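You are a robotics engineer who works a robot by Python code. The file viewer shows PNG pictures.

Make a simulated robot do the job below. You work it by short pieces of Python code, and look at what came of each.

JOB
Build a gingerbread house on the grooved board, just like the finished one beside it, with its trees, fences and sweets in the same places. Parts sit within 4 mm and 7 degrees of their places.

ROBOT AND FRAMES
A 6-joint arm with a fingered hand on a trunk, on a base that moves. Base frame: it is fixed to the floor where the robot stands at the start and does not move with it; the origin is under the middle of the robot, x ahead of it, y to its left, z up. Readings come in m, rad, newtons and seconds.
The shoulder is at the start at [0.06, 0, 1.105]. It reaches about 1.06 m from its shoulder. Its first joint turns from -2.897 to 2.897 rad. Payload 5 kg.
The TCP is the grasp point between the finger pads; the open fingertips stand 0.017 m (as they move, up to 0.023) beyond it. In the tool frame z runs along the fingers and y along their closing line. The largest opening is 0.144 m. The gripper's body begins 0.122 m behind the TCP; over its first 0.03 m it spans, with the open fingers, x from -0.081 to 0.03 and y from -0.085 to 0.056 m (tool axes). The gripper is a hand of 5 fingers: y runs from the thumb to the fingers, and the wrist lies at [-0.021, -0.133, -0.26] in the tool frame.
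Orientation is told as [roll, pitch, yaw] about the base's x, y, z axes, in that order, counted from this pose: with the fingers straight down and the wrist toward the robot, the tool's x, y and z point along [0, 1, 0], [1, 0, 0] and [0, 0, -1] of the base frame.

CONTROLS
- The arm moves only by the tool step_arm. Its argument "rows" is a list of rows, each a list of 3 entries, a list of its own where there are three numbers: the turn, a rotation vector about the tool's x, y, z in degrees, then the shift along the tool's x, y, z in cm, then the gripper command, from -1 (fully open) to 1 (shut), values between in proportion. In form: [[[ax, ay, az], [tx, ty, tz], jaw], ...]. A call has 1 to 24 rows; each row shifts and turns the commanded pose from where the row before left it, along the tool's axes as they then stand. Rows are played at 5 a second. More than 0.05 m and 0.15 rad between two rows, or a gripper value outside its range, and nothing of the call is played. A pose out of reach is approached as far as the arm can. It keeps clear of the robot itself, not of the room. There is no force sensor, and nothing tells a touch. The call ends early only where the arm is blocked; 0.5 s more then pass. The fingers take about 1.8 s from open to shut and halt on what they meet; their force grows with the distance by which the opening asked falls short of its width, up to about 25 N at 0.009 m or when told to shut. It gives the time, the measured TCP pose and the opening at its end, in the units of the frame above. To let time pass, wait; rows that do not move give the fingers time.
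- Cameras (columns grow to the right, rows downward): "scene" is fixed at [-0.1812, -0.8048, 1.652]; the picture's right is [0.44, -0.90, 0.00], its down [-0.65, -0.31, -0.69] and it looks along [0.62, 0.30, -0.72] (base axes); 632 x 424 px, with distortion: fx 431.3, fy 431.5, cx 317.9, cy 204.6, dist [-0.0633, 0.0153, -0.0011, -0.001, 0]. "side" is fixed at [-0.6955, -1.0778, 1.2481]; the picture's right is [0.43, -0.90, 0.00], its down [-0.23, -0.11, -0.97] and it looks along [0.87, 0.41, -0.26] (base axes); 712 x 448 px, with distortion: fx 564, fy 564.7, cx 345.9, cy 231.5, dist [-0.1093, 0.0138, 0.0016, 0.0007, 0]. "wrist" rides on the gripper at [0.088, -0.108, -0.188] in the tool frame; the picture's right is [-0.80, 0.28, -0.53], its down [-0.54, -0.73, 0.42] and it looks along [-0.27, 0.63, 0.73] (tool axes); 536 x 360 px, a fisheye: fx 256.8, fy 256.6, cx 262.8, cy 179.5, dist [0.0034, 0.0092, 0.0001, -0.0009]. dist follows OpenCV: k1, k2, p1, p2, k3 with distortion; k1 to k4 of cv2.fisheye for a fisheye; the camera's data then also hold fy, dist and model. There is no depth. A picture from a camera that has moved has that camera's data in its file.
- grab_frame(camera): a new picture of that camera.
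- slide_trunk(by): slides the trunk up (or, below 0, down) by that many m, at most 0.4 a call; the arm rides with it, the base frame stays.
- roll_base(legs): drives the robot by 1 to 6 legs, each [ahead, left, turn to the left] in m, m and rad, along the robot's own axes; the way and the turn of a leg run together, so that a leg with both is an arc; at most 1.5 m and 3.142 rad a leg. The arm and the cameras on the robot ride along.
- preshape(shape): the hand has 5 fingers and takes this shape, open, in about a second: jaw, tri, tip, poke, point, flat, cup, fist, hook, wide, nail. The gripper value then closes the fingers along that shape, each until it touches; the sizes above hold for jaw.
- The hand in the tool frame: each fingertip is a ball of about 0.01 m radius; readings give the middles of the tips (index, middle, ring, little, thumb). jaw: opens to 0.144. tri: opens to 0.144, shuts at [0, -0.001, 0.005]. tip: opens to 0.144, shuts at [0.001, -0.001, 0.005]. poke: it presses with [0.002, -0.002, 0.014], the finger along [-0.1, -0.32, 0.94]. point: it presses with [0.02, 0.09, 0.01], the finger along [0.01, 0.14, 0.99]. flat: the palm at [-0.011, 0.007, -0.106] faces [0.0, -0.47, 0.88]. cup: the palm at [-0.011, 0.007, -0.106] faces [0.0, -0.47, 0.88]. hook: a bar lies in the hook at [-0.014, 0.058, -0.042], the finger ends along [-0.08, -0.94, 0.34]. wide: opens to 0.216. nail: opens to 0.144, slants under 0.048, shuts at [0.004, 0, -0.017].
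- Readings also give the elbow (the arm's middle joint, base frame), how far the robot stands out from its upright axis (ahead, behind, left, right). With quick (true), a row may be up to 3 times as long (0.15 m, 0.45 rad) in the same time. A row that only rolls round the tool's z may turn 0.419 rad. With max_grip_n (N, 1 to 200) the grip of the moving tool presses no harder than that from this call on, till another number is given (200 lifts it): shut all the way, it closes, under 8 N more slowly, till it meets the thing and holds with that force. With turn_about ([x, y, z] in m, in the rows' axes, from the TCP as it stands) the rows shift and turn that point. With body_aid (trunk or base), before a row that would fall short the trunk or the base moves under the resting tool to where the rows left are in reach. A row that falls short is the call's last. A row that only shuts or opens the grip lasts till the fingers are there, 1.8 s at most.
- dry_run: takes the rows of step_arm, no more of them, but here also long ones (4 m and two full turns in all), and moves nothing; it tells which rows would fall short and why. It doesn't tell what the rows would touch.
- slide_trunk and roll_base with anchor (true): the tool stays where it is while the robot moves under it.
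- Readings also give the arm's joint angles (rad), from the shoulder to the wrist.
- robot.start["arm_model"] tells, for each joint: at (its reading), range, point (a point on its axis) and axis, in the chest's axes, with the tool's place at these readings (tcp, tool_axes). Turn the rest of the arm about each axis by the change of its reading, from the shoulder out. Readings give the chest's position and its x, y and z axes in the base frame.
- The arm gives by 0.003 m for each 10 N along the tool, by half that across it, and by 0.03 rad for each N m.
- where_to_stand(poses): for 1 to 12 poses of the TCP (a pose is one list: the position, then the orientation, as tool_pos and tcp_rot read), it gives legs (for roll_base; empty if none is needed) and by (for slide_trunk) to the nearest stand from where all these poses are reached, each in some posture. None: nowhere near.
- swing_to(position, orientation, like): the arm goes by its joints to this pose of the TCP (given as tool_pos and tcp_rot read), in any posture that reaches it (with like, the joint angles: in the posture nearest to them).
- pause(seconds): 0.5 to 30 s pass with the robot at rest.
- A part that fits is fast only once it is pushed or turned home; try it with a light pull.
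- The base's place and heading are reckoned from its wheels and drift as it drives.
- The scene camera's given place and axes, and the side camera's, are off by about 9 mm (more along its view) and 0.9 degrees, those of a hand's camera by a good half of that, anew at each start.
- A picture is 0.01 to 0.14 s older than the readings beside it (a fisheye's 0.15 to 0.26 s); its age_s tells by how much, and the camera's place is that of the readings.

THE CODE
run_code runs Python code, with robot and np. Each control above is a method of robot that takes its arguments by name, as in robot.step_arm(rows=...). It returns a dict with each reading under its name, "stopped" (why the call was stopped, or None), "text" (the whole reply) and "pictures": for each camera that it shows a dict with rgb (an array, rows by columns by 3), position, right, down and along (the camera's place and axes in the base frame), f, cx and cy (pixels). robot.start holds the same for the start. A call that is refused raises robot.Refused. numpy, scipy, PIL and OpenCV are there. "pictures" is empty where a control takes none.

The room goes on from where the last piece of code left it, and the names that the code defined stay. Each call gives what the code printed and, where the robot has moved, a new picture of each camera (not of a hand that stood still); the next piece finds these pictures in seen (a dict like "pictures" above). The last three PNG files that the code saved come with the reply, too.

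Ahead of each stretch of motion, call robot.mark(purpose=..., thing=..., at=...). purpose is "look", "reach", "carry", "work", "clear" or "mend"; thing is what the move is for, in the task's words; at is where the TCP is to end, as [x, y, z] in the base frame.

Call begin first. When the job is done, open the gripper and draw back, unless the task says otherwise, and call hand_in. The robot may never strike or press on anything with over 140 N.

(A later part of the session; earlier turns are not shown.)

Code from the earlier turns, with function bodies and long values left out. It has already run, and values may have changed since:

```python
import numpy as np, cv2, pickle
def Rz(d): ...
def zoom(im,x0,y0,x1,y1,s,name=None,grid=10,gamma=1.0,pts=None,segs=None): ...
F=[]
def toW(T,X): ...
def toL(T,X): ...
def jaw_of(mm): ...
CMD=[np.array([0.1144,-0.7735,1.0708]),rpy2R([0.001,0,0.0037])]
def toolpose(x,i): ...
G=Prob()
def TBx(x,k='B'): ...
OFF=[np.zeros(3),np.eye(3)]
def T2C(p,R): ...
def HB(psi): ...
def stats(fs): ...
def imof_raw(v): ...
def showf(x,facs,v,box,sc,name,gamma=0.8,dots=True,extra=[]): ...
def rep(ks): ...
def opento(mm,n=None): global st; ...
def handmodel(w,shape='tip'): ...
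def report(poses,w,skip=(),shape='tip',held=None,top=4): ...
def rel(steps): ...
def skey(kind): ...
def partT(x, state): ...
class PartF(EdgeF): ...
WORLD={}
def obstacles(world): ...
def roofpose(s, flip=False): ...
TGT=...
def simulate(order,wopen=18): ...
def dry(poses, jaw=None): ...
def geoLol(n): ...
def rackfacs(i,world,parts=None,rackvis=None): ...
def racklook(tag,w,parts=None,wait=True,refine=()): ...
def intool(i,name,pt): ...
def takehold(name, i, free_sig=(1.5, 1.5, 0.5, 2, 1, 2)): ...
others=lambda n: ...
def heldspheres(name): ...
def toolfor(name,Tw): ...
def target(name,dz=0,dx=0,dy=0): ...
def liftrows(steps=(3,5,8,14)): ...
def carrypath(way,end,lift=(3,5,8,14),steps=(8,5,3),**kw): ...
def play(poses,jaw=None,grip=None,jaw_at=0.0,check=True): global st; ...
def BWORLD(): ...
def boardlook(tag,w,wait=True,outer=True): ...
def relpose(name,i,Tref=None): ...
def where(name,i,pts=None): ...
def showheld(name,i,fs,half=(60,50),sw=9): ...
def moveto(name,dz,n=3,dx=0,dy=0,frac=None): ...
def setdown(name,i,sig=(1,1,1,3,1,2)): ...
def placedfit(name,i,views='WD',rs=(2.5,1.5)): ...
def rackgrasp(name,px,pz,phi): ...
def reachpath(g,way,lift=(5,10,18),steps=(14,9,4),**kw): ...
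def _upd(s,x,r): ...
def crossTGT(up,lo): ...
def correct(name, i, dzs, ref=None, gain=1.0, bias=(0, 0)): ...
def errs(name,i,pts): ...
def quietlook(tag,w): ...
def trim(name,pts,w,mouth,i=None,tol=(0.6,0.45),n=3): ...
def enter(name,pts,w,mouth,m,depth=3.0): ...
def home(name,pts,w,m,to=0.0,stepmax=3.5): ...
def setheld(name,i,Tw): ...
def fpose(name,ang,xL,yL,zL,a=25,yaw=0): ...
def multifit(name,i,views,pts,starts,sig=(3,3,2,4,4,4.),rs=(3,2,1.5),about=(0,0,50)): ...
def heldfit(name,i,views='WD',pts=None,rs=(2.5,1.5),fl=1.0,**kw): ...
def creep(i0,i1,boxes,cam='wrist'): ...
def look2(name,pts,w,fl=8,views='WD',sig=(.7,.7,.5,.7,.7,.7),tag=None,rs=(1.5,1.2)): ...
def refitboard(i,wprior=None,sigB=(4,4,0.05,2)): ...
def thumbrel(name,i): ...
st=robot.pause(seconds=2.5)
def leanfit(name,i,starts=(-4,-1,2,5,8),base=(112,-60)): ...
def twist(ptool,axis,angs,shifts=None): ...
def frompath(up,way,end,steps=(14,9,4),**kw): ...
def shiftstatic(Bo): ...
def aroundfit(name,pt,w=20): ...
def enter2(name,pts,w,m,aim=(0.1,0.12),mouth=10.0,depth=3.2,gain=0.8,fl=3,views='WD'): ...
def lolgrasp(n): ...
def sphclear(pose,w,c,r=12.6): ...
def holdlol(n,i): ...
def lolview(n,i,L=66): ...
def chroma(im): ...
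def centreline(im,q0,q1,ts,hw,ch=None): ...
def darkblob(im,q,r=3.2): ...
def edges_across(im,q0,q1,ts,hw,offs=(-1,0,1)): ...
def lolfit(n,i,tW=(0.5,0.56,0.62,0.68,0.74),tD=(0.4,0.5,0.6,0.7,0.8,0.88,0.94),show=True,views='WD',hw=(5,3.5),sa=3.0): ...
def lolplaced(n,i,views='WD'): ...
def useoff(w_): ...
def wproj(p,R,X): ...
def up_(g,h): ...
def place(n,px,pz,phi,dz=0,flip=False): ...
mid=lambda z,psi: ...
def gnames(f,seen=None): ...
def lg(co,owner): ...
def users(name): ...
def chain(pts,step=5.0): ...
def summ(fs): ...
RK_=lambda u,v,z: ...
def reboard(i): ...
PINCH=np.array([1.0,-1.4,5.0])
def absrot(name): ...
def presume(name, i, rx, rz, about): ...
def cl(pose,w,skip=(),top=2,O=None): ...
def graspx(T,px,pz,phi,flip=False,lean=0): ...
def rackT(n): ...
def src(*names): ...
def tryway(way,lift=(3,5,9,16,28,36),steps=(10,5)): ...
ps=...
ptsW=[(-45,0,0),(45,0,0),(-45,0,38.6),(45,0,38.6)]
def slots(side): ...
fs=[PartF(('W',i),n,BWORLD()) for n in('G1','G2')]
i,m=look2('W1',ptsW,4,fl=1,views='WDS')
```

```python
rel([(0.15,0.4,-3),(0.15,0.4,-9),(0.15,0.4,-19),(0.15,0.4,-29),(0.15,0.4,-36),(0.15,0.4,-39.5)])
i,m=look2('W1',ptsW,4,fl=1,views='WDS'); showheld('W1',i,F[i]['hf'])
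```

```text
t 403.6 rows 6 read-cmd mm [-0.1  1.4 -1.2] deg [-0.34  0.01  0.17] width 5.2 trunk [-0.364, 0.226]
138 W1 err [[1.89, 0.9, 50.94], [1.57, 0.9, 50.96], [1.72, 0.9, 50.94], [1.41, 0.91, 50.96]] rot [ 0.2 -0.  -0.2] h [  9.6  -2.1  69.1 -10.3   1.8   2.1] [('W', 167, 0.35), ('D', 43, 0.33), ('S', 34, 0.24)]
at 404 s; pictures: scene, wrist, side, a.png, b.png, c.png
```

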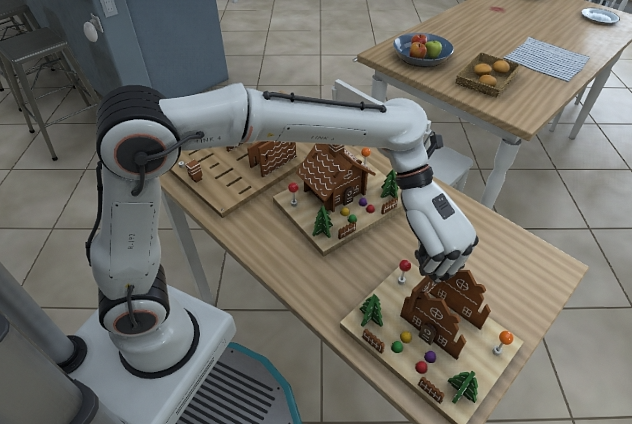

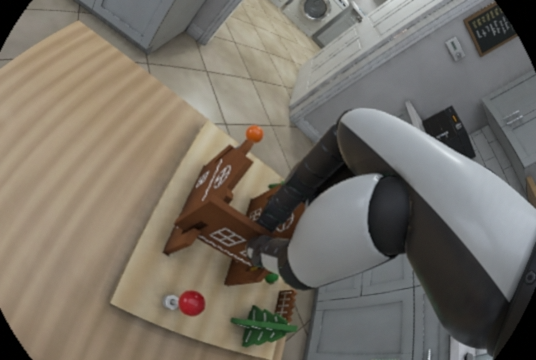

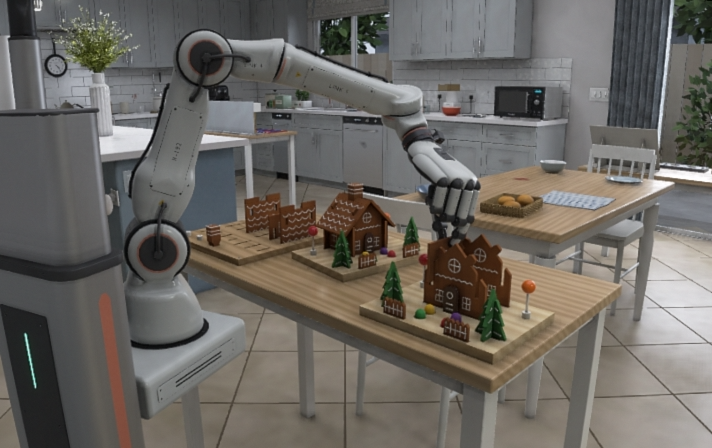

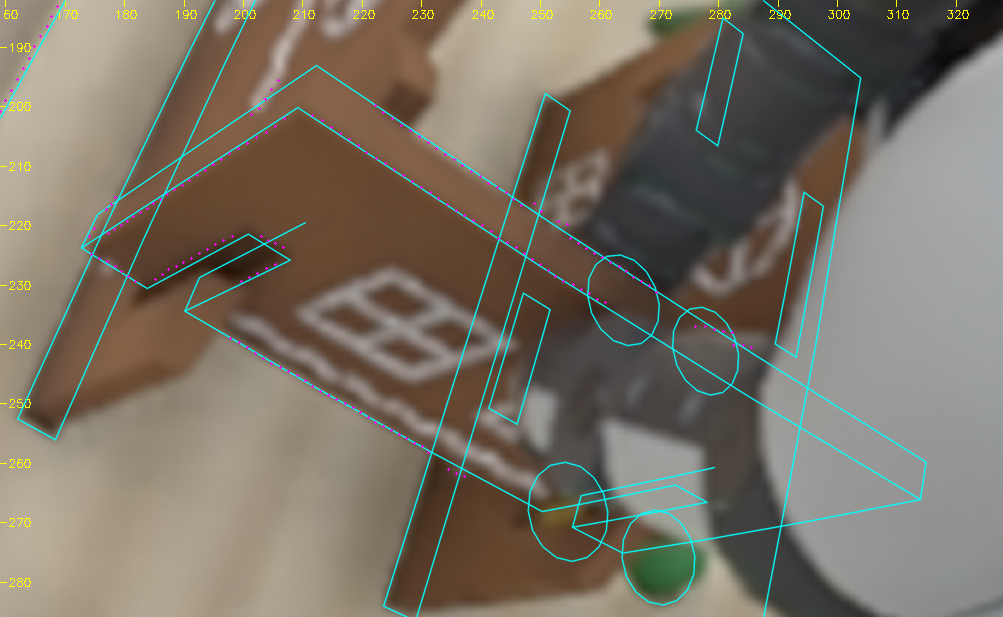

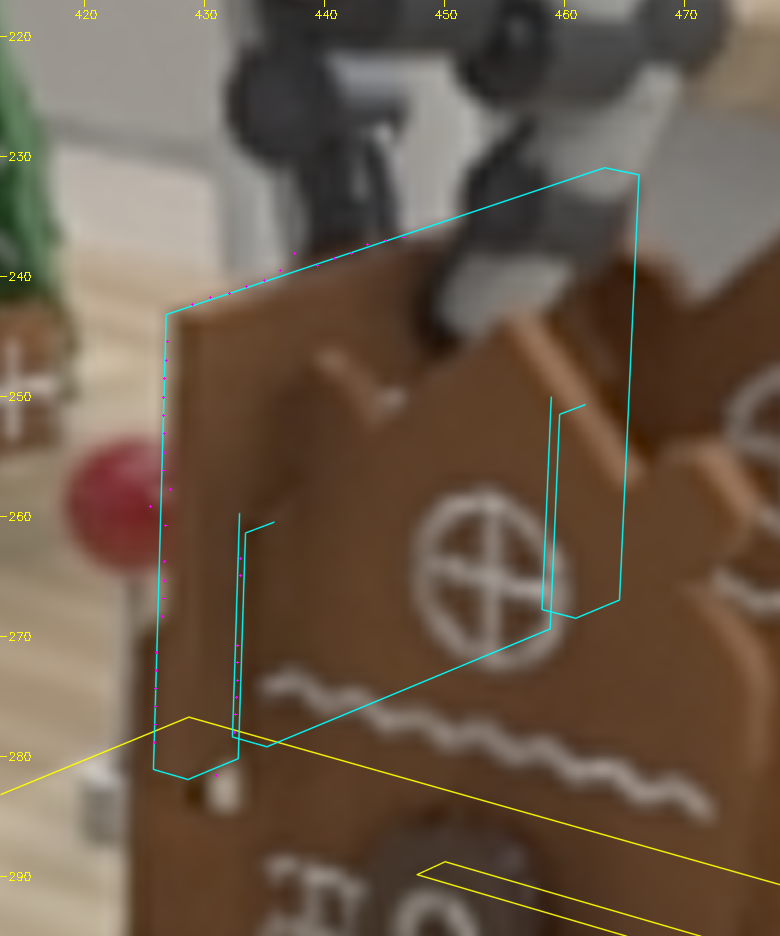

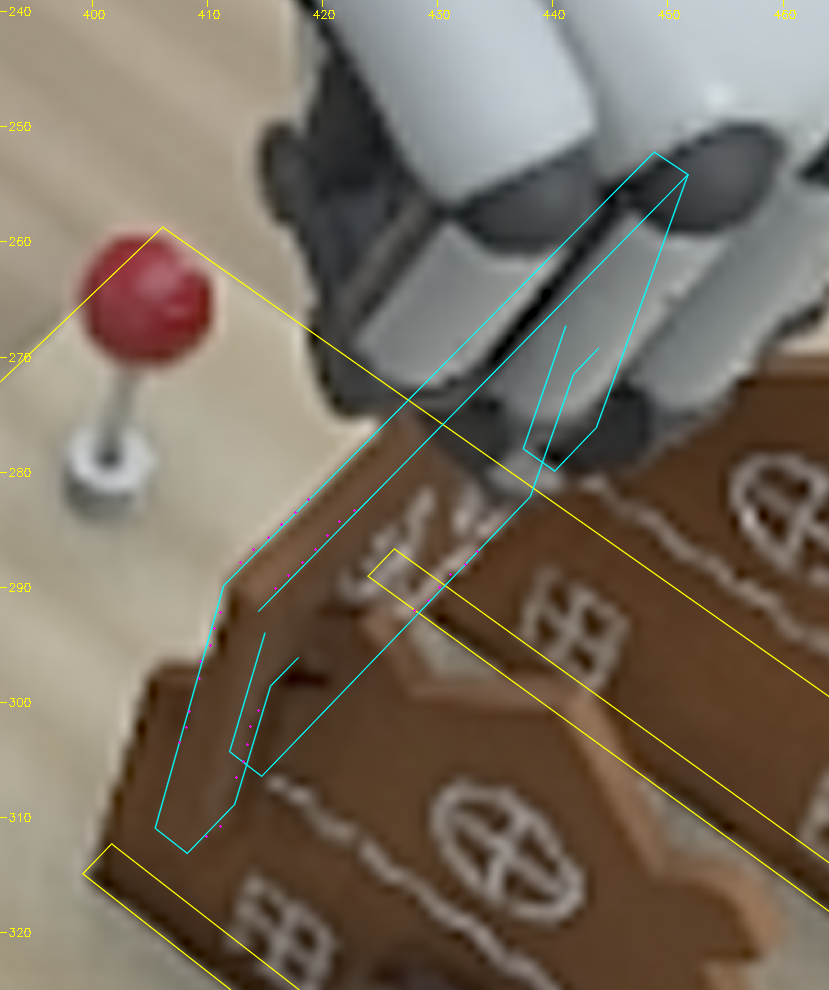

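```python
rel([(-1.5,-0.8,-1.2),(-1.5,-0.8,-4),(-1.5,-0.8,-7),(-1.5,-0.8,-9)])
i,m=look2('W1',ptsW,4,fl=1,views='WDS')
for n in ('G1','G2'):
    k='b_'+n; G.pr[k]=(G.x[k].copy(),np.array([.3,.2,.1,1.5,.3,.3])); fs=placedfit(n,i,'WDS',rs=(2,1.3))
```

```text
t 405.4 rows 4 read-cmd mm [-0.4  2.2 -1. ] deg [-0.34  0.01  0.17] width 5.2 trunk [-0.364, 0.226]
139 W1 err [[0.02, -0.77, 42.05], [-0.2, -0.77, 42.04], [-0.08, -0.77, 42.05], [-0.31, -0.77, 42.04]] rot [ 0.2  0.  -0.1] h [  9.1  -2.2  69.2 -10.4   1.8   2.1] [('W', 167, 0.38), ('D', 41, 0.66), ('S', 32, 0.31)]
b_G1 [-0.14 79.95  0.42 -0.01 -0.01 -0.25] [0.18 0.15 0.09 0.09 0.13 0.08]
[(('W', 139), 'G1', 184, 0.26), (('D', 139), 'G1', 77, 0.28), (('S', 139), 'G1', 49, 0.15)]
G1 origin vs target [-0.14 -0.05  0.42] rot deg [-0.01 -0.01 -0.25]
b_G2 [-0.55 -9.81  0.18 -0.06 -0.13 -0.24] [0.17 0.18 0.1  0.18 0.16 0.15]
[(('W', 139), 'G2', 39, 0.15), (('D', 139), 'G2', 91, 0.42), (('S', 139), 'G2', 76, 0.43)]
G2 origin vs target [-0.55  0.19  0.18] rot deg [-0.06 -0.13 -0.24]
at 406 s; pictures: scene, wrist, side
```

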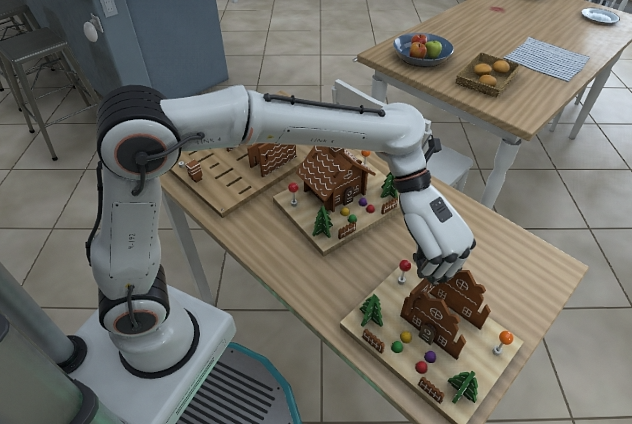

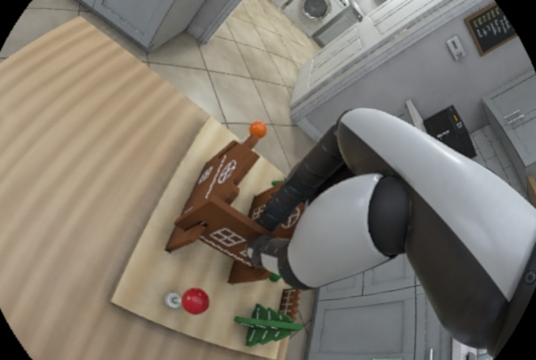

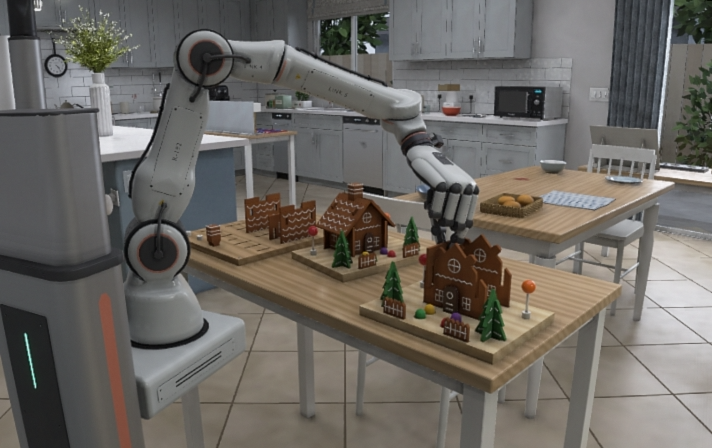

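```python
rel([(0.1,0.5,-1.5),(0.1,0.5,-4),(0.1,0.5,-6.5)])
i,m=look2('W1',ptsW,4,fl=1,views='WDS',sig=(.7,.7,1.5,1,1,1)); showheld('W1',i,F[i]['hf'])
```

```text
t 407.0 rows 3 read-cmd mm [-0.9  1.8 -1.4] deg [-0.29  0.11  0.16] width 5.2 trunk [-0.364, 0.226]
140 W1 err [[-0.13, -0.15, 34.56], [-0.2, -0.15, 34.76], [-0.29, -0.06, 34.56], [-0.36, -0.06, 34.76]] rot [ 0.2 -0.1 -0. ] h [  8.9  -2.2  69.2 -10.3   1.7   2.2] [('W', 167, 0.27), ('D', 41, 0.59), ('S', 35, 0.18)]
at 407 s; pictures: scene, wrist, side, a.png, b.png, c.png
```

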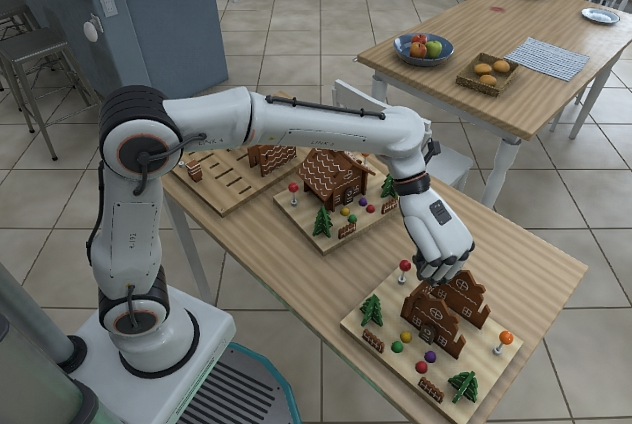

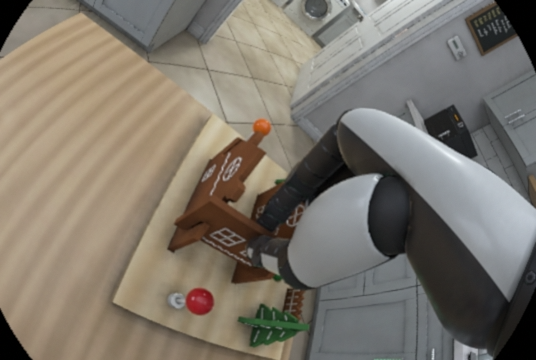

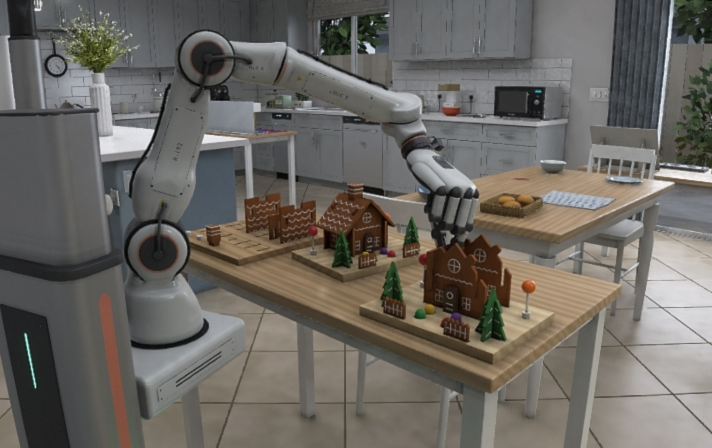

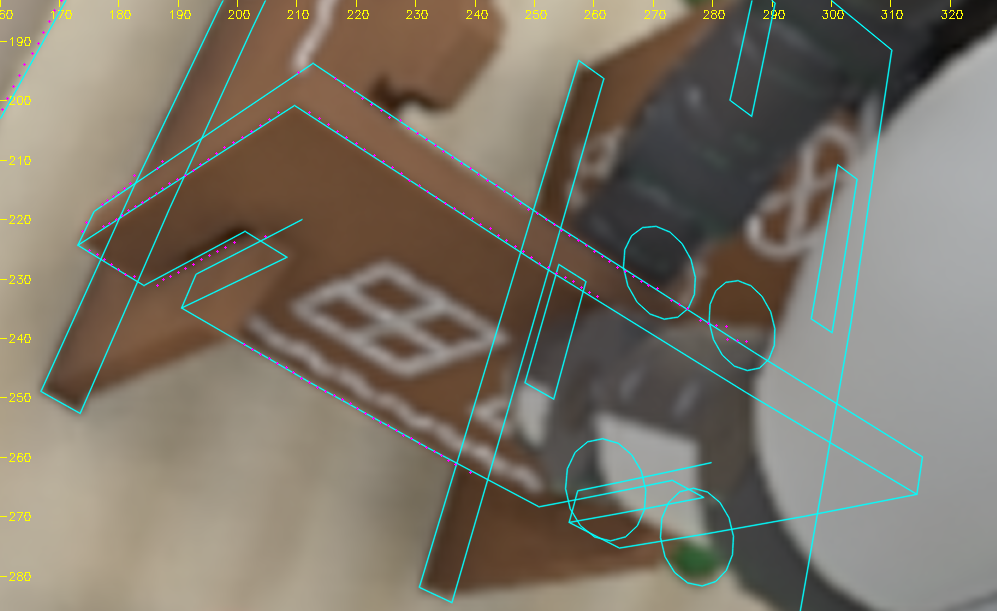

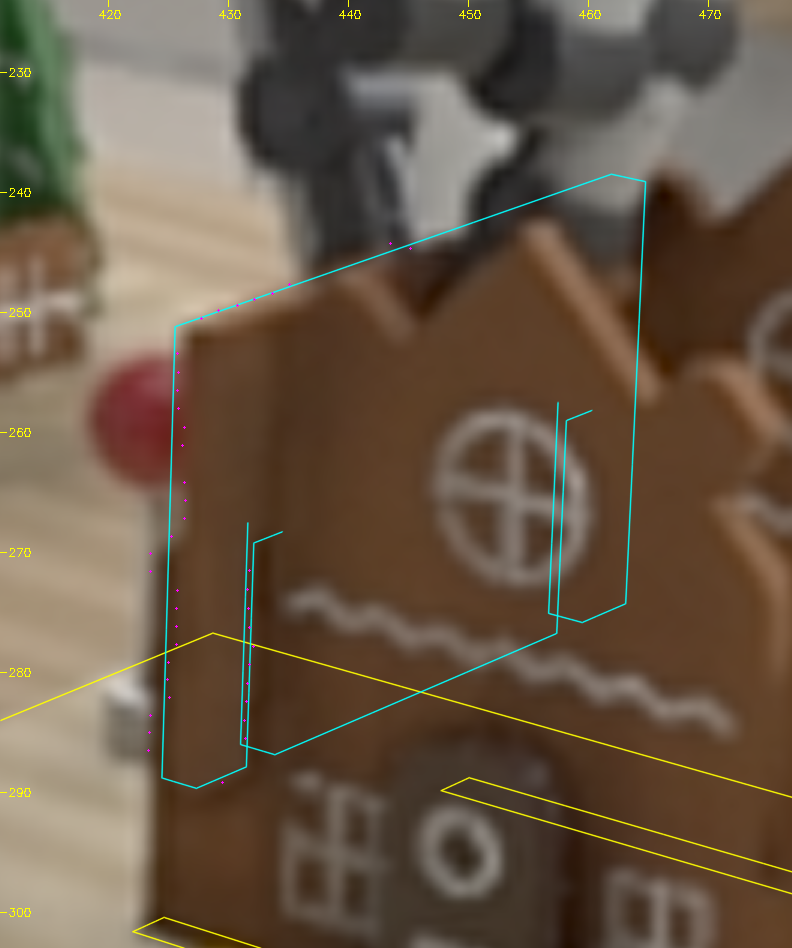

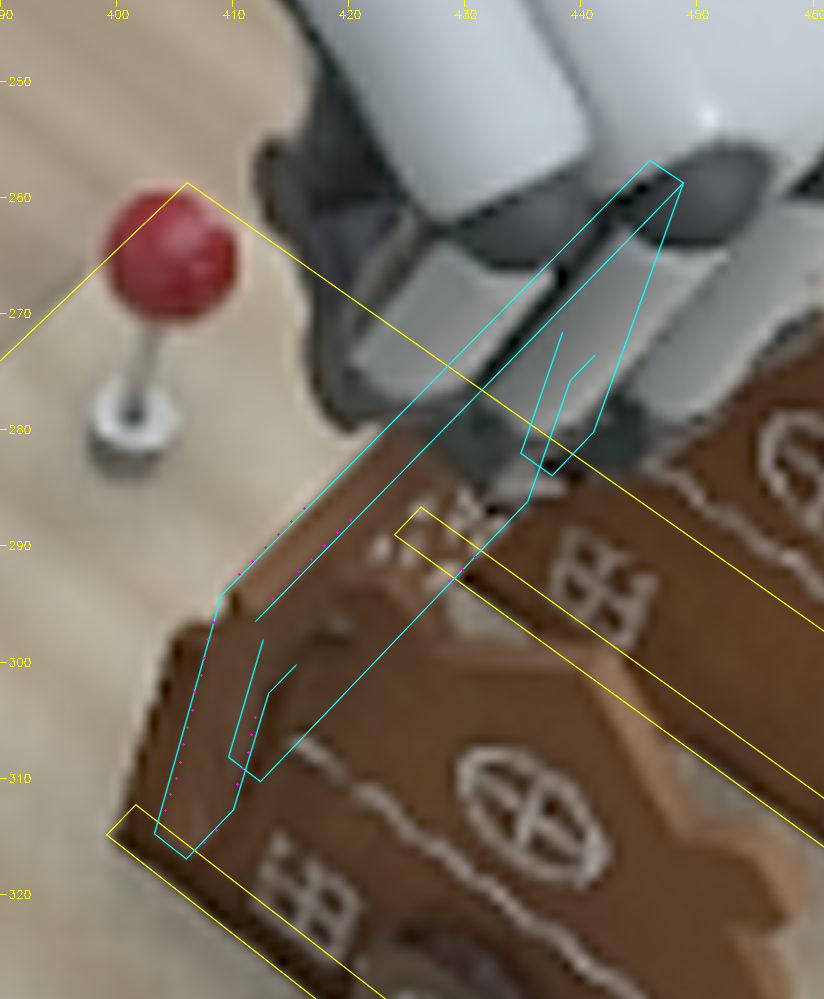

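```python
rel([(0.1,0.1,z) for z in (-3,-8,-14,-20,-24.5,-27.5)])
i,m=look2('W1',ptsW,4,fl=1,views='WS',sig=(.7,.7,1.5,1,1,1))
print(cl(toolpose(G.x,i),4,top=3))
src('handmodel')
a=zoom(imof_raw(('D',i)),405,190,505,290,9,'a.png',gamma=0.7); b=zoom(imof_raw(('S',i)),390,230,490,330,9,'b.png',gamma=0.7)
```

```text
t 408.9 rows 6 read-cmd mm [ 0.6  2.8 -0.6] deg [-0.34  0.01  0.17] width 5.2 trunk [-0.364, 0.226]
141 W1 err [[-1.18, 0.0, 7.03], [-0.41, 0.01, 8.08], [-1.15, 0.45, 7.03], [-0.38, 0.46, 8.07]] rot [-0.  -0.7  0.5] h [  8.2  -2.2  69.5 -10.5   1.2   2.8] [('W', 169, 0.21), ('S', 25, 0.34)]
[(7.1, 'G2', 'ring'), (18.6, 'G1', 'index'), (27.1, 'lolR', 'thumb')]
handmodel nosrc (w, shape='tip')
at 409 s; pictures: scene, wrist, side, a.png, b.png
```

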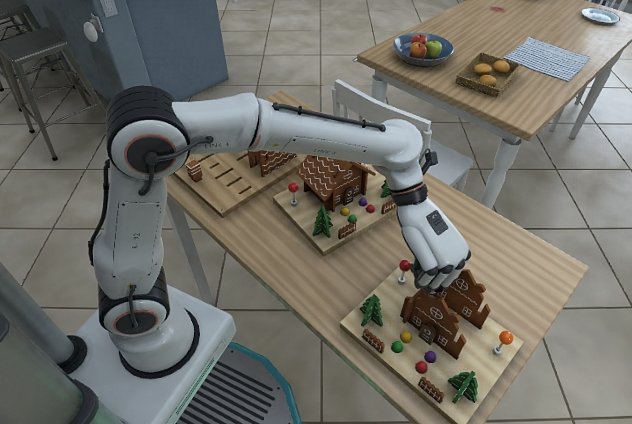

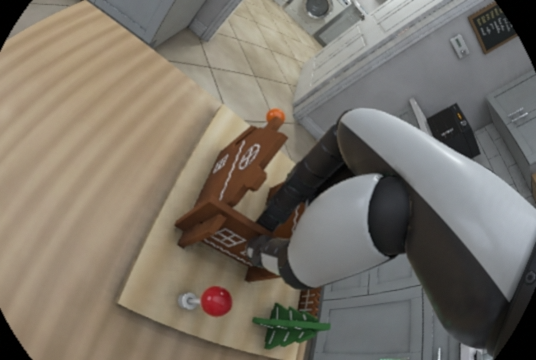

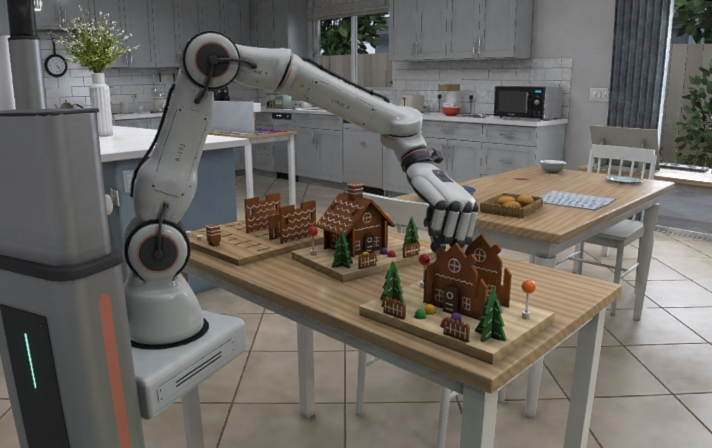

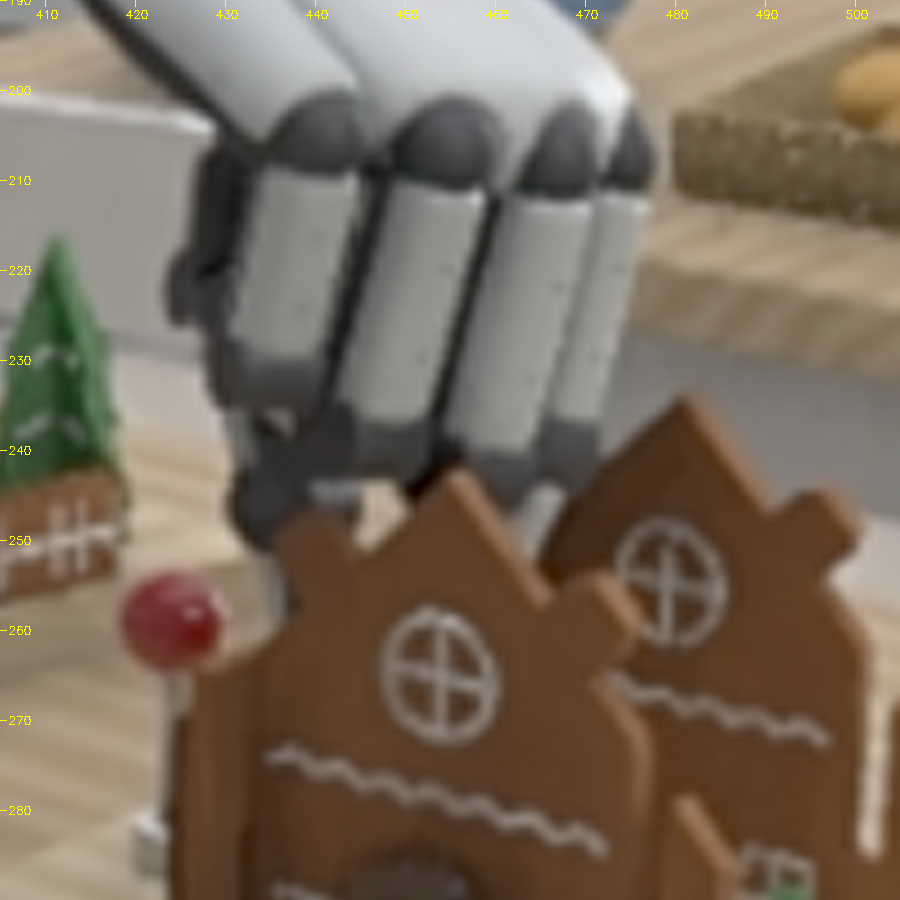

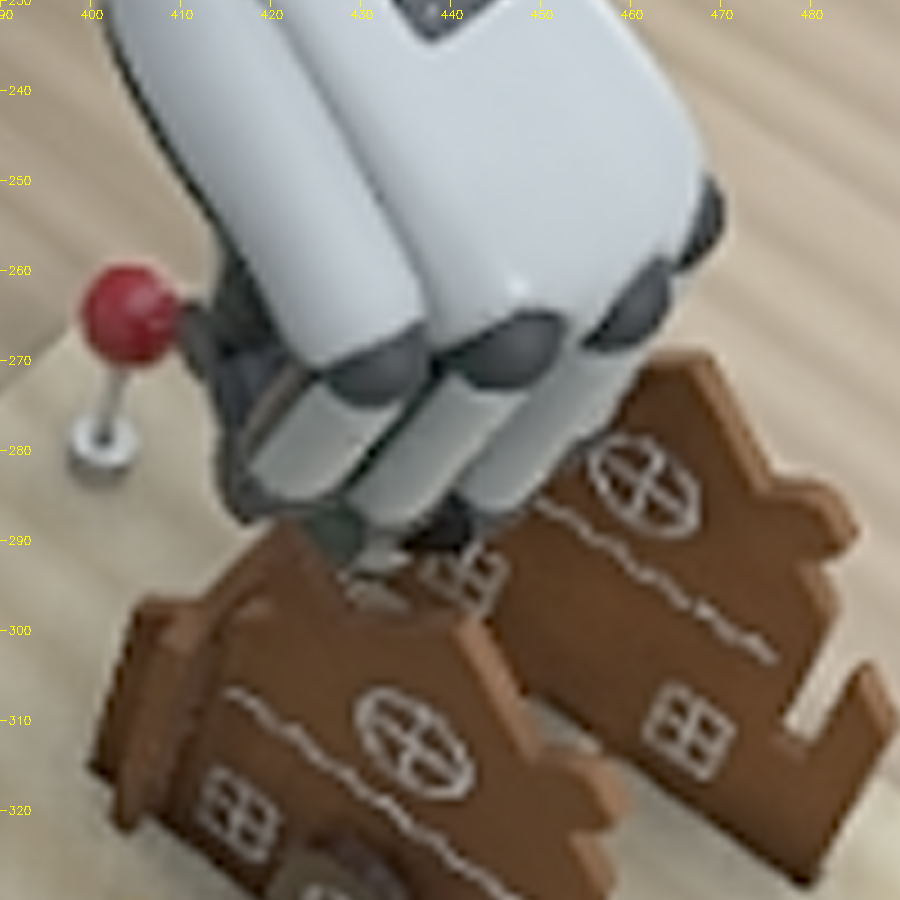

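```python
print(np.round(np.array(st['fingertips'])*1e3,1).tolist())
print(np.round(np.array(F[134]['st']['fingertips'])*1e3,1).tolist())
p,R=toolpose(G.x,i)
for w in (4,10,14,18,23):
    print(w,[cl((p+[0,0,-d*1e-3],R),w,top=1) for d in (0,3,5,7)])
h=handmodel(4); print(type(h), [ (type(a), np.shape(a)) for a in h] if isinstance(h,(list,tuple)) else np.shape(h))
```

```text
[[2.4, 11.2, 4.6], [-12.0, -2.9, -83.3], [-36.2, -6.2, -93.0], [-52.4, -7.7, -99.4], [-0.2, -10.9, 3.8]]
[[1.7, 17.7, 6.0], [-12.4, -5.2, -66.9], [-35.2, -9.9, -79.0], [-50.9, -12.1, -87.7], [-0.1, -20.4, 3.3]]
4 [[(7.1, 'G2', 'ring')], [(5.4, 'G2', 'ring')], [(4.5, 'G2', 'ring')], [(3.8, 'G2', 'ring')]]
10 [[(7.3, 'G2', 'ring')], [(5.6, 'G2', 'ring')], [(4.7, 'G2', 'ring')], [(4.0, 'G2', 'ring')]]
14 [[(7.5, 'G2', 'ring')], [(5.8, 'G2', 'ring')], [(4.9, 'G2', 'ring')], [(4.2, 'G2', 'ring')]]
18 [[(7.7, 'G2', 'ring')], [(6.1, 'G2', 'ring')], [(5.2, 'G2', 'ring')], [(4.4, 'G2', 'ring')]]
23 [[(8.0, 'G2', 'ring')], [(6.2, 'G2', 'ring')], [(5.2, 'G2', 'ring')], [(4.4, 'G2', 'ring')]]
<class 'tuple'> [(<class 'numpy.ndarray'>, (231, 4)), (<class 'numpy.ndarray'>, (231,))]
at 409 s; pictures: none, as the robot has not moved
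```

```python
rel([(0.3,0,-3),(0.4,0,-5.2)])
setdown('W1',i); G.x['b_W1'][2]=0.3; G.pr['b_W1']=(G.x['b_W1'].copy(),np.array([1,1,2,2,1,1.]))
robot.mark(purpose='clear',thing='left wall',at=[float(x) for x in CMD[0]+[0,0,0.08]])
opento(20)
i=quietlook('relW1',20); fs=placedfit('W1',i,'WS')
for n in ('G1','G2'):
    k='b_'+n; G.pr[k]=(G.x[k].copy(),np.array([.3,.2,.1,1.5,.3,.3])); placedfit(n,i,'WDS',rs=(2,1.3))
showf(G.x,fs,('W',i),(160,175,320,300),6,'a.png',gamma=0.7);
```

```text
t 410.1 rows 2 read-cmd mm [ 1.   1.8 -2.6] deg [-0.35  0.13  0.22] width 5.2 trunk [-0.364, 0.226]
t 411.6 width 21.4 None
b_W1 [-52.75  35.1    1.36  -0.62  -0.48   0.39] [0.62 0.49 0.71 0.49 0.34 0.33]
[(('W', 142), 'W1', 128, 0.27), (('S', 142), 'W1', 24, 0.24)]
W1 origin vs target [ 0.2  -0.25  1.36] rot deg [-0.62 -0.48  0.39]
b_G1 [-0.44 80.04  0.41 -0.26 -0.11 -0.09] [0.17 0.14 0.09 0.09 0.12 0.07]
[(('W', 142), 'G1', 230, 0.33), (('D', 142), 'G1', 65, 0.24), (('S', 142), 'G1', 48, 0.11)]
G1 origin vs target [-0.44  0.04  0.41] rot deg [-0.26 -0.11 -0.09]
b_G2 [-0.48 -9.82  0.19 -0.17 -0.14 -0.15] [0.19 0.19 0.1  0.2  0.17 0.21]
[(('D', 142), 'G2', 96, 0.35), (('S', 142), 'G2', 68, 0.29)]
G2 origin vs target [-0.48  0.18  0.19] rot deg [-0.17 -0.14 -0.15]
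at 412 s; pictures: scene, wrist, side, a.png
```

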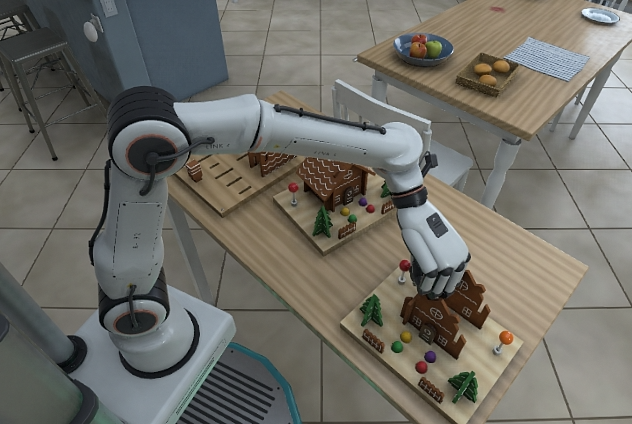

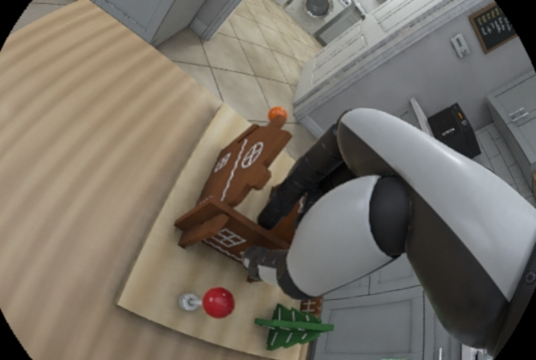

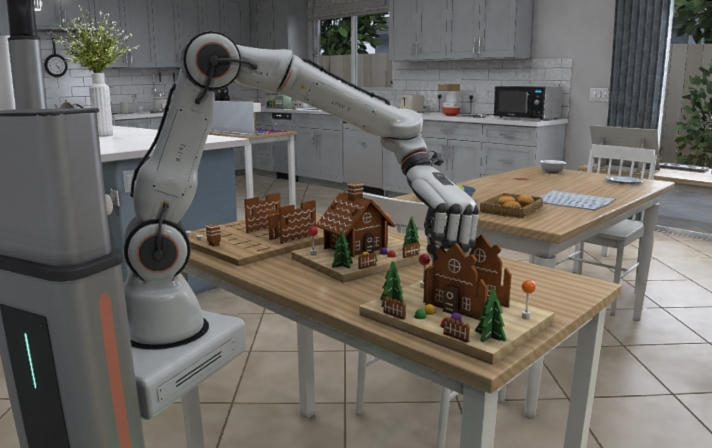

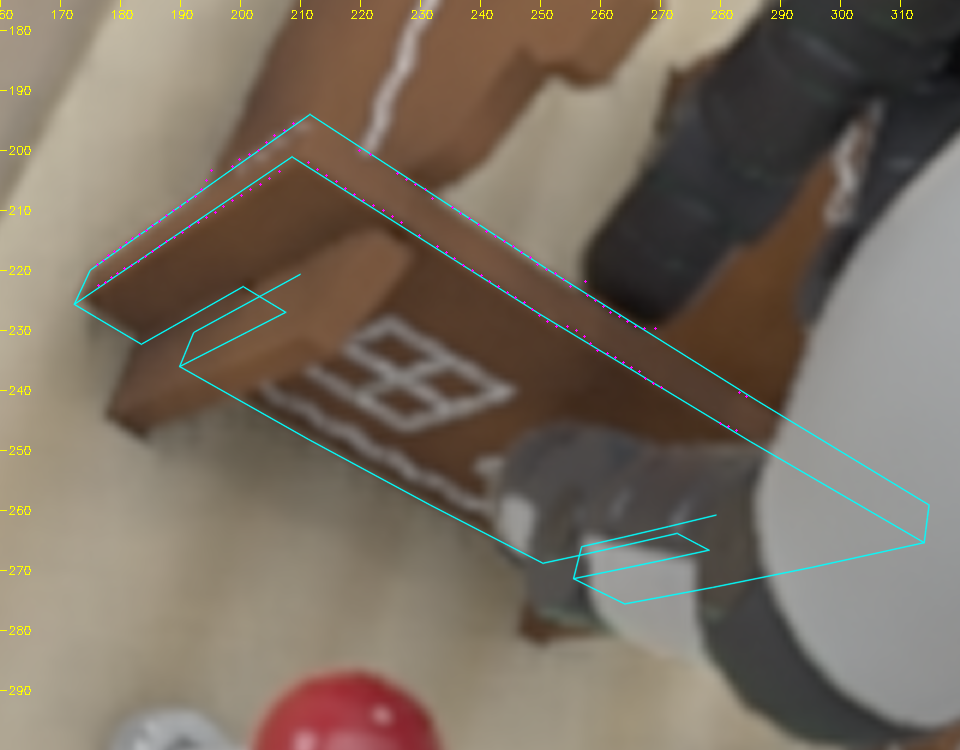

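```python
OBS=obstacles(WORLD)
print(np.round(G.x['r_W2'],1),np.round(G.x['r_R2'],1),np.round(G.x['r_R1'],1))
OFF[0]=np.array([-0.0005,0.002,-0.0035]); OFF[1]=np.eye(3)
for phi,lean in ((2,7),(2,5),(4,5),(0,4),(2,3)):
    g=graspx(rackT('W2'),0,67,phi,lean=lean)
    print(phi,lean,cl(g,18,skip=('W2',),top=3),cl(g,4,skip=('W2',),top=2))
gW2=graspx(rackT('W2'),0,67,2,lean=6)
end=T2C(*up_(gW2,28))
up=liftrows((4,9,16,25,32))
ps=frompath(up,[((0.41,-0.64,1.05),HB(-35)),((0.50,-0.42,1.07),HB(30)),((0.58,-0.30,1.04),HB(70))],end,steps=(14,9,4))
report(ps,20,top=6); print(end[0])
```

```text
[229.9  88.3  -8.8  -0.4  -0.   -0. ] [230.2  35.3  -9.    0.1  -0.   -0.2] [230.5 197.   -9.8  -0.   -0.1  -0.1]
2 7 [(7.3, 'R2', 'thumb'), (43.2, 'R1', 'index'), (44.9, 'rack', 'index')] [(11.7, 'R2', 'thumb'), (45.8, 'rack', 'index')]
2 5 [(5.4, 'R2', 'thumb'), (45.1, 'R1', 'index'), (45.6, 'rack', 'index')] [(9.7, 'R2', 'thumb'), (46.2, 'rack', 'index')]
4 5 [(4.5, 'R2', 'thumb'), (44.9, 'R1', 'index'), (45.6, 'rack', 'index')] [(8.9, 'R2', 'thumb'), (46.2, 'rack', 'index')]
0 4 [(5.7, 'R2', 'thumb'), (46.0, 'rack', 'index'), (46.4, 'R1', 'index')] [(9.6, 'R2', 'thumb'), (46.5, 'rack', 'index')]
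2 3 [(3.7, 'R2', 'thumb'), (46.3, 'rack', 'index'), (47.2, 'R1', 'index')] [(7.8, 'R2', 'thumb'), (46.7, 'rack', 'index')]
32 rows err 0.0 smin 0.088 step 0.19 q [ 0.06  0.35  0.    1.53  0.19  1.34 -1.89] [(5.1, 'W1', 'thumb', 0), (7.2, 'G2', 'ring', 0), (14.2, 'W2', 'index', 95), (15.1, 'R2', 'thumb', 95), (16.8, 'G1', 'index', 0), (21.6, 'lolR', 'thumb', 0)]
[ 0.6508 -0.2382  0.914 ]
at 412 s; pictures: none, as the robot has not moved
```

```python
gW2=graspx(rackT('W2'),0,67,2,lean=7); end=T2C(*up_(gW2,28))
ps=frompath(up,[((0.41,-0.64,1.05),HB(-35)),((0.50,-0.42,1.07),HB(30)),((0.58,-0.30,1.04),HB(70))],end,steps=(14,9,4))
assert dry(ps)
robot.mark(purpose='reach',thing='right wall',at=[float(x) for x in gW2[0]])
play(ps,jaw=jaw_of(18),jaw_at=0.3)
i=racklook('hoverW2',18)
for n in ('W2','R2','R1'):
    k='r_'+n; G.pr[k]=(G.x[k].copy(),np.array([1.5,1.5,0.5,1.5,1,1.]))
    fs=[PartF(('W',i),n,WORLD)]; G.solve(fs,free=[k],rs=(2.5,1.5)); rep([k]); stats(fs)
print(np.round(intool(i,'W2',(0,0,67))-PINCH,2))
showf(G.x,F[i]['facs'],('W',i),(100,100,400,350),3.5,'a.png',gamma=0.7)
# left wall, now with the hand away
k='b_W1'; G.pr[k]=(G.x[k].copy(),np.array([1,1,2,2,1,1.])); fs=placedfit('W1',i,'SD')
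a=showf(G.x,fs,('S',i),(390,255,500,365),8,'b.png',gamma=0.7); b=showf(G.x,fs,('D',i),(410,225,520,325),8,'c.png',gamma=0.7)
```

```text
every row is in reach
t 420.0 rows 32 read-cmd mm [ 1.3  1.2 -4.1] deg [-0.16 -0.12  0.08] width 16.5 trunk [-0.364, 0.226]
w143 [ 0.06 -0.33 -1.04 -0.21  0.42 -0.07] [0.14 0.06 0.18 0.06 0.07 0.04]
true-cmd [ 2.02  1.21 -5.42] [-0.38  0.33 -0.08]
r_W2 [230.55  88.87  -8.85   0.01   0.43  -0.44] [0.53 0.84 0.5  0.63 0.57 0.34]
[(('W', 143), 'W2', 103, 0.16)]
r_R2 [230.69  36.31  -9.07   0.66  -0.28  -0.02] [0.64 0.35 0.41 0.19 0.42 0.1 ]
[(('W', 143), 'R2', 204, 0.34)]
r_R1 [229.54 196.27  -9.78  -0.24   0.4   -0.67] [0.33 0.95 0.47 0.56 0.24 0.44]
[(('W', 143), 'R1', 137, 0.33)]
[ 2.31  3.89 25.77]
b_W1 [-53.    33.37   1.69  -0.48   0.32   0.14] [0.59 0.79 1.26 0.52 0.78 0.33]
[(('S', 143), 'W1', 52, 0.66), (('D', 143), 'W1', 28, 0.89)]
W1 origin vs target [ 1.94 -0.49  1.69] rot deg [-0.48  0.32  0.14]
at 421 s; pictures: scene, wrist, side, a.png, b.png, c.png
```

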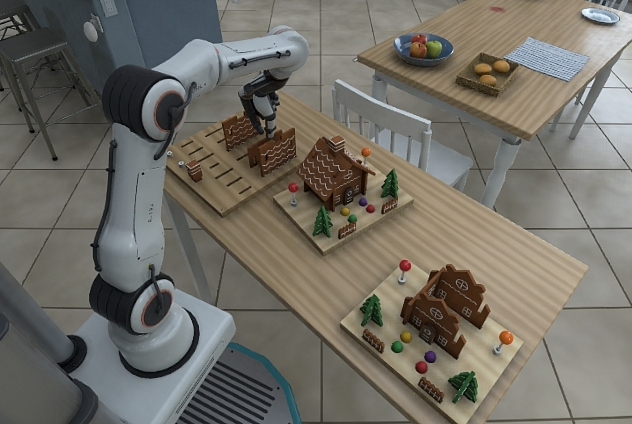

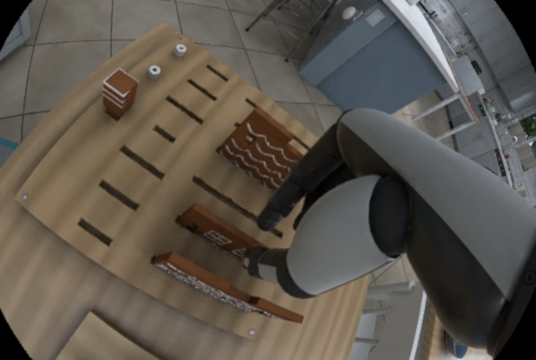

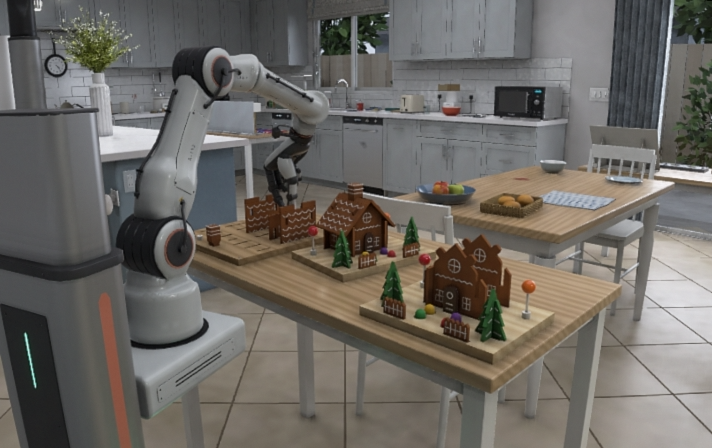

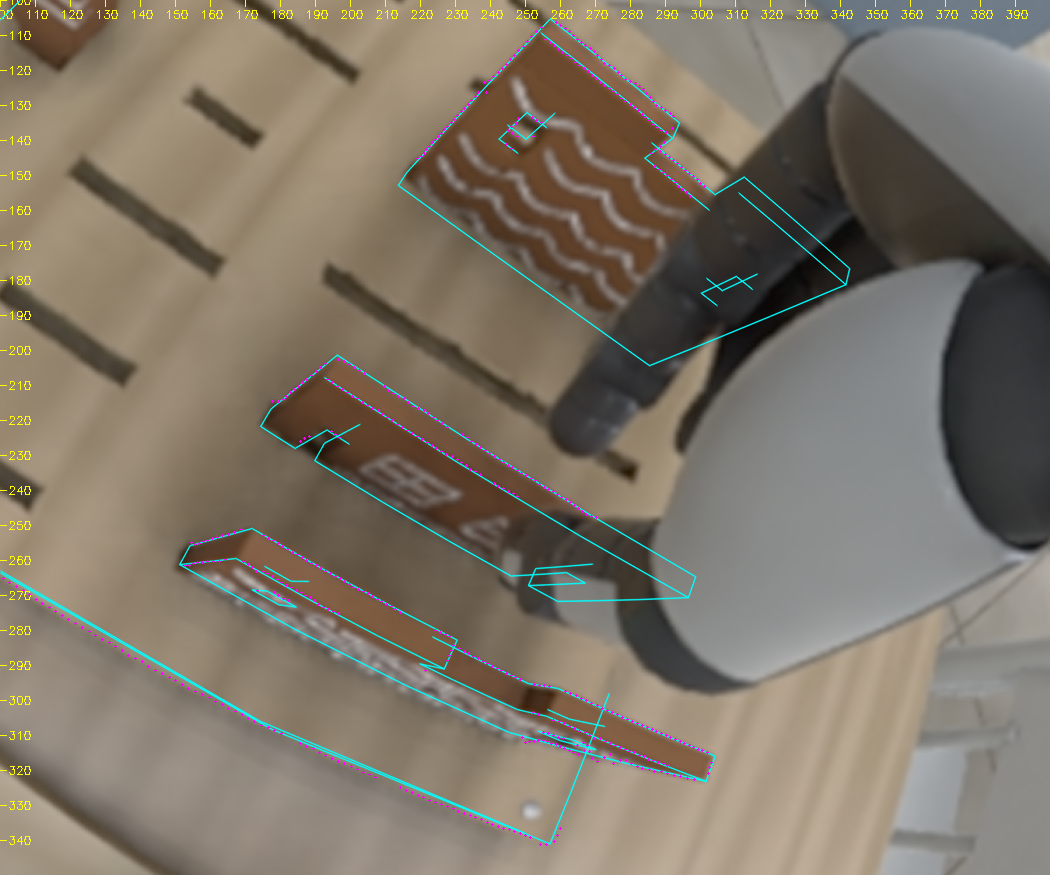

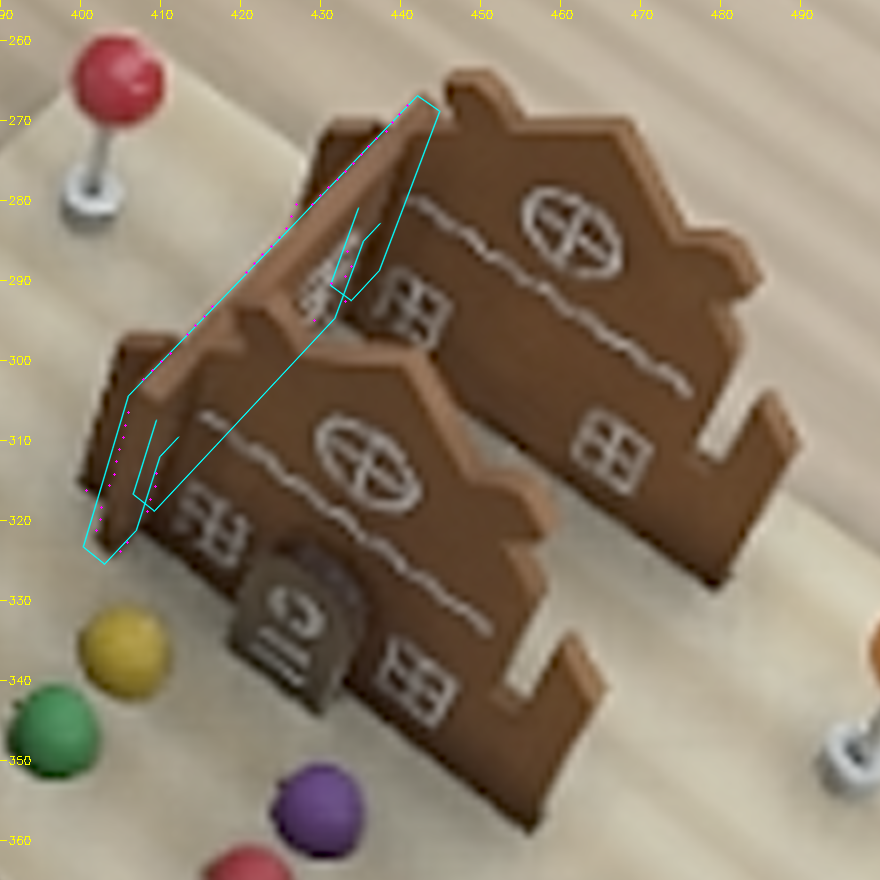

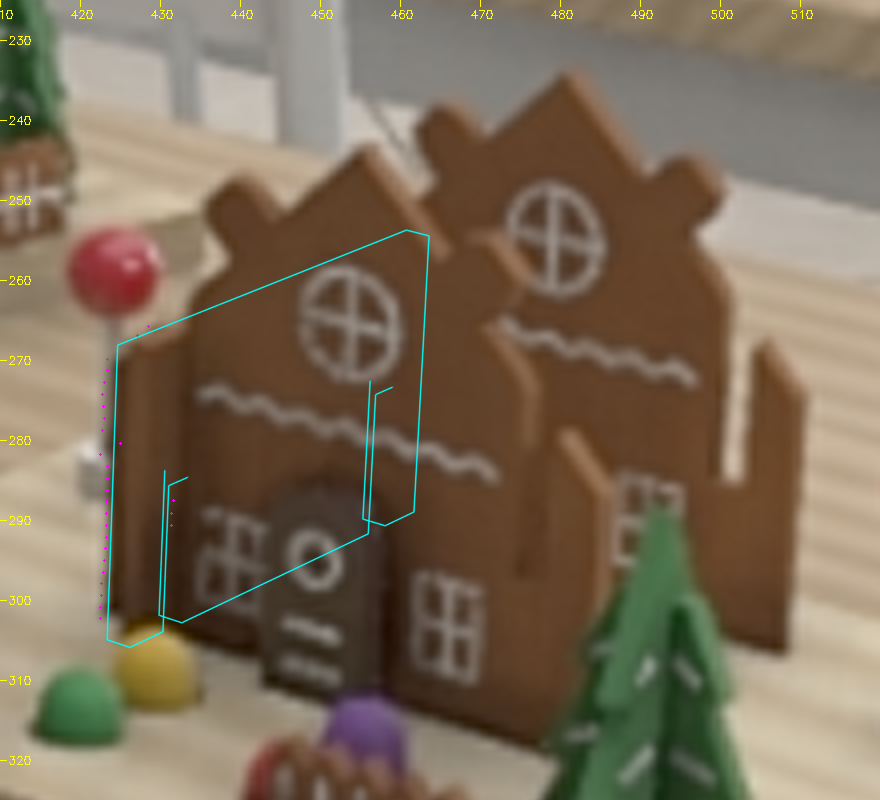

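```python
G.x['b_W1']=np.array([-52.6,35.2,0.3,0,0,0.]); G.pr['b_W1']=(G.x['b_W1'].copy(),np.array([.7,.7,1.5,1,1,.5]))
OBS=obstacles(WORLD)
gW2=graspx(rackT('W2'),0,67,2,lean=7); e=T2C(*gW2)
d=e[0]-CMD[0]; print(np.round(d*1e3,1))
ps=[(np.r_[CMD[0][:2]+d[:2]*a,CMD[0][2]+d[2]*b],e[1]) for a,b in ((0.8,0.2),(1,0.55),(1,0.85),(1,1))]
print(cl(gW2,17,skip=('W2',)))
play(ps)
i,e=aroundfit('W2',(0,0,67),17)
```

```text
[ -1.7   1.1 -26.1]
[(8.4, 'R2', 'thumb'), (42.8, 'R1', 'index')]
t 422.3 rows 4 read-cmd mm [ 1.3  4.2 -2.8] deg [-0.26 -0.06 -0.04] width 16.5 trunk [-0.364, 0.226]
w144 [-0.12 -1.5  -0.71 -0.1   0.35 -0.03] [0.1  0.05 0.14 0.05 0.06 0.04]
true-cmd [ 0.8   2.38 -3.82] [-0.4   0.29 -0.11]
r_W2 [230.74  89.42  -8.92   0.28   0.35  -0.27] [0.53 0.82 0.5  0.62 0.48 0.3 ]
[(('W', 144), 'W2', 127, 0.14)]
off [-2.06 -0.26  1.79]
at 423 s; pictures: scene, wrist, side, a.png
```

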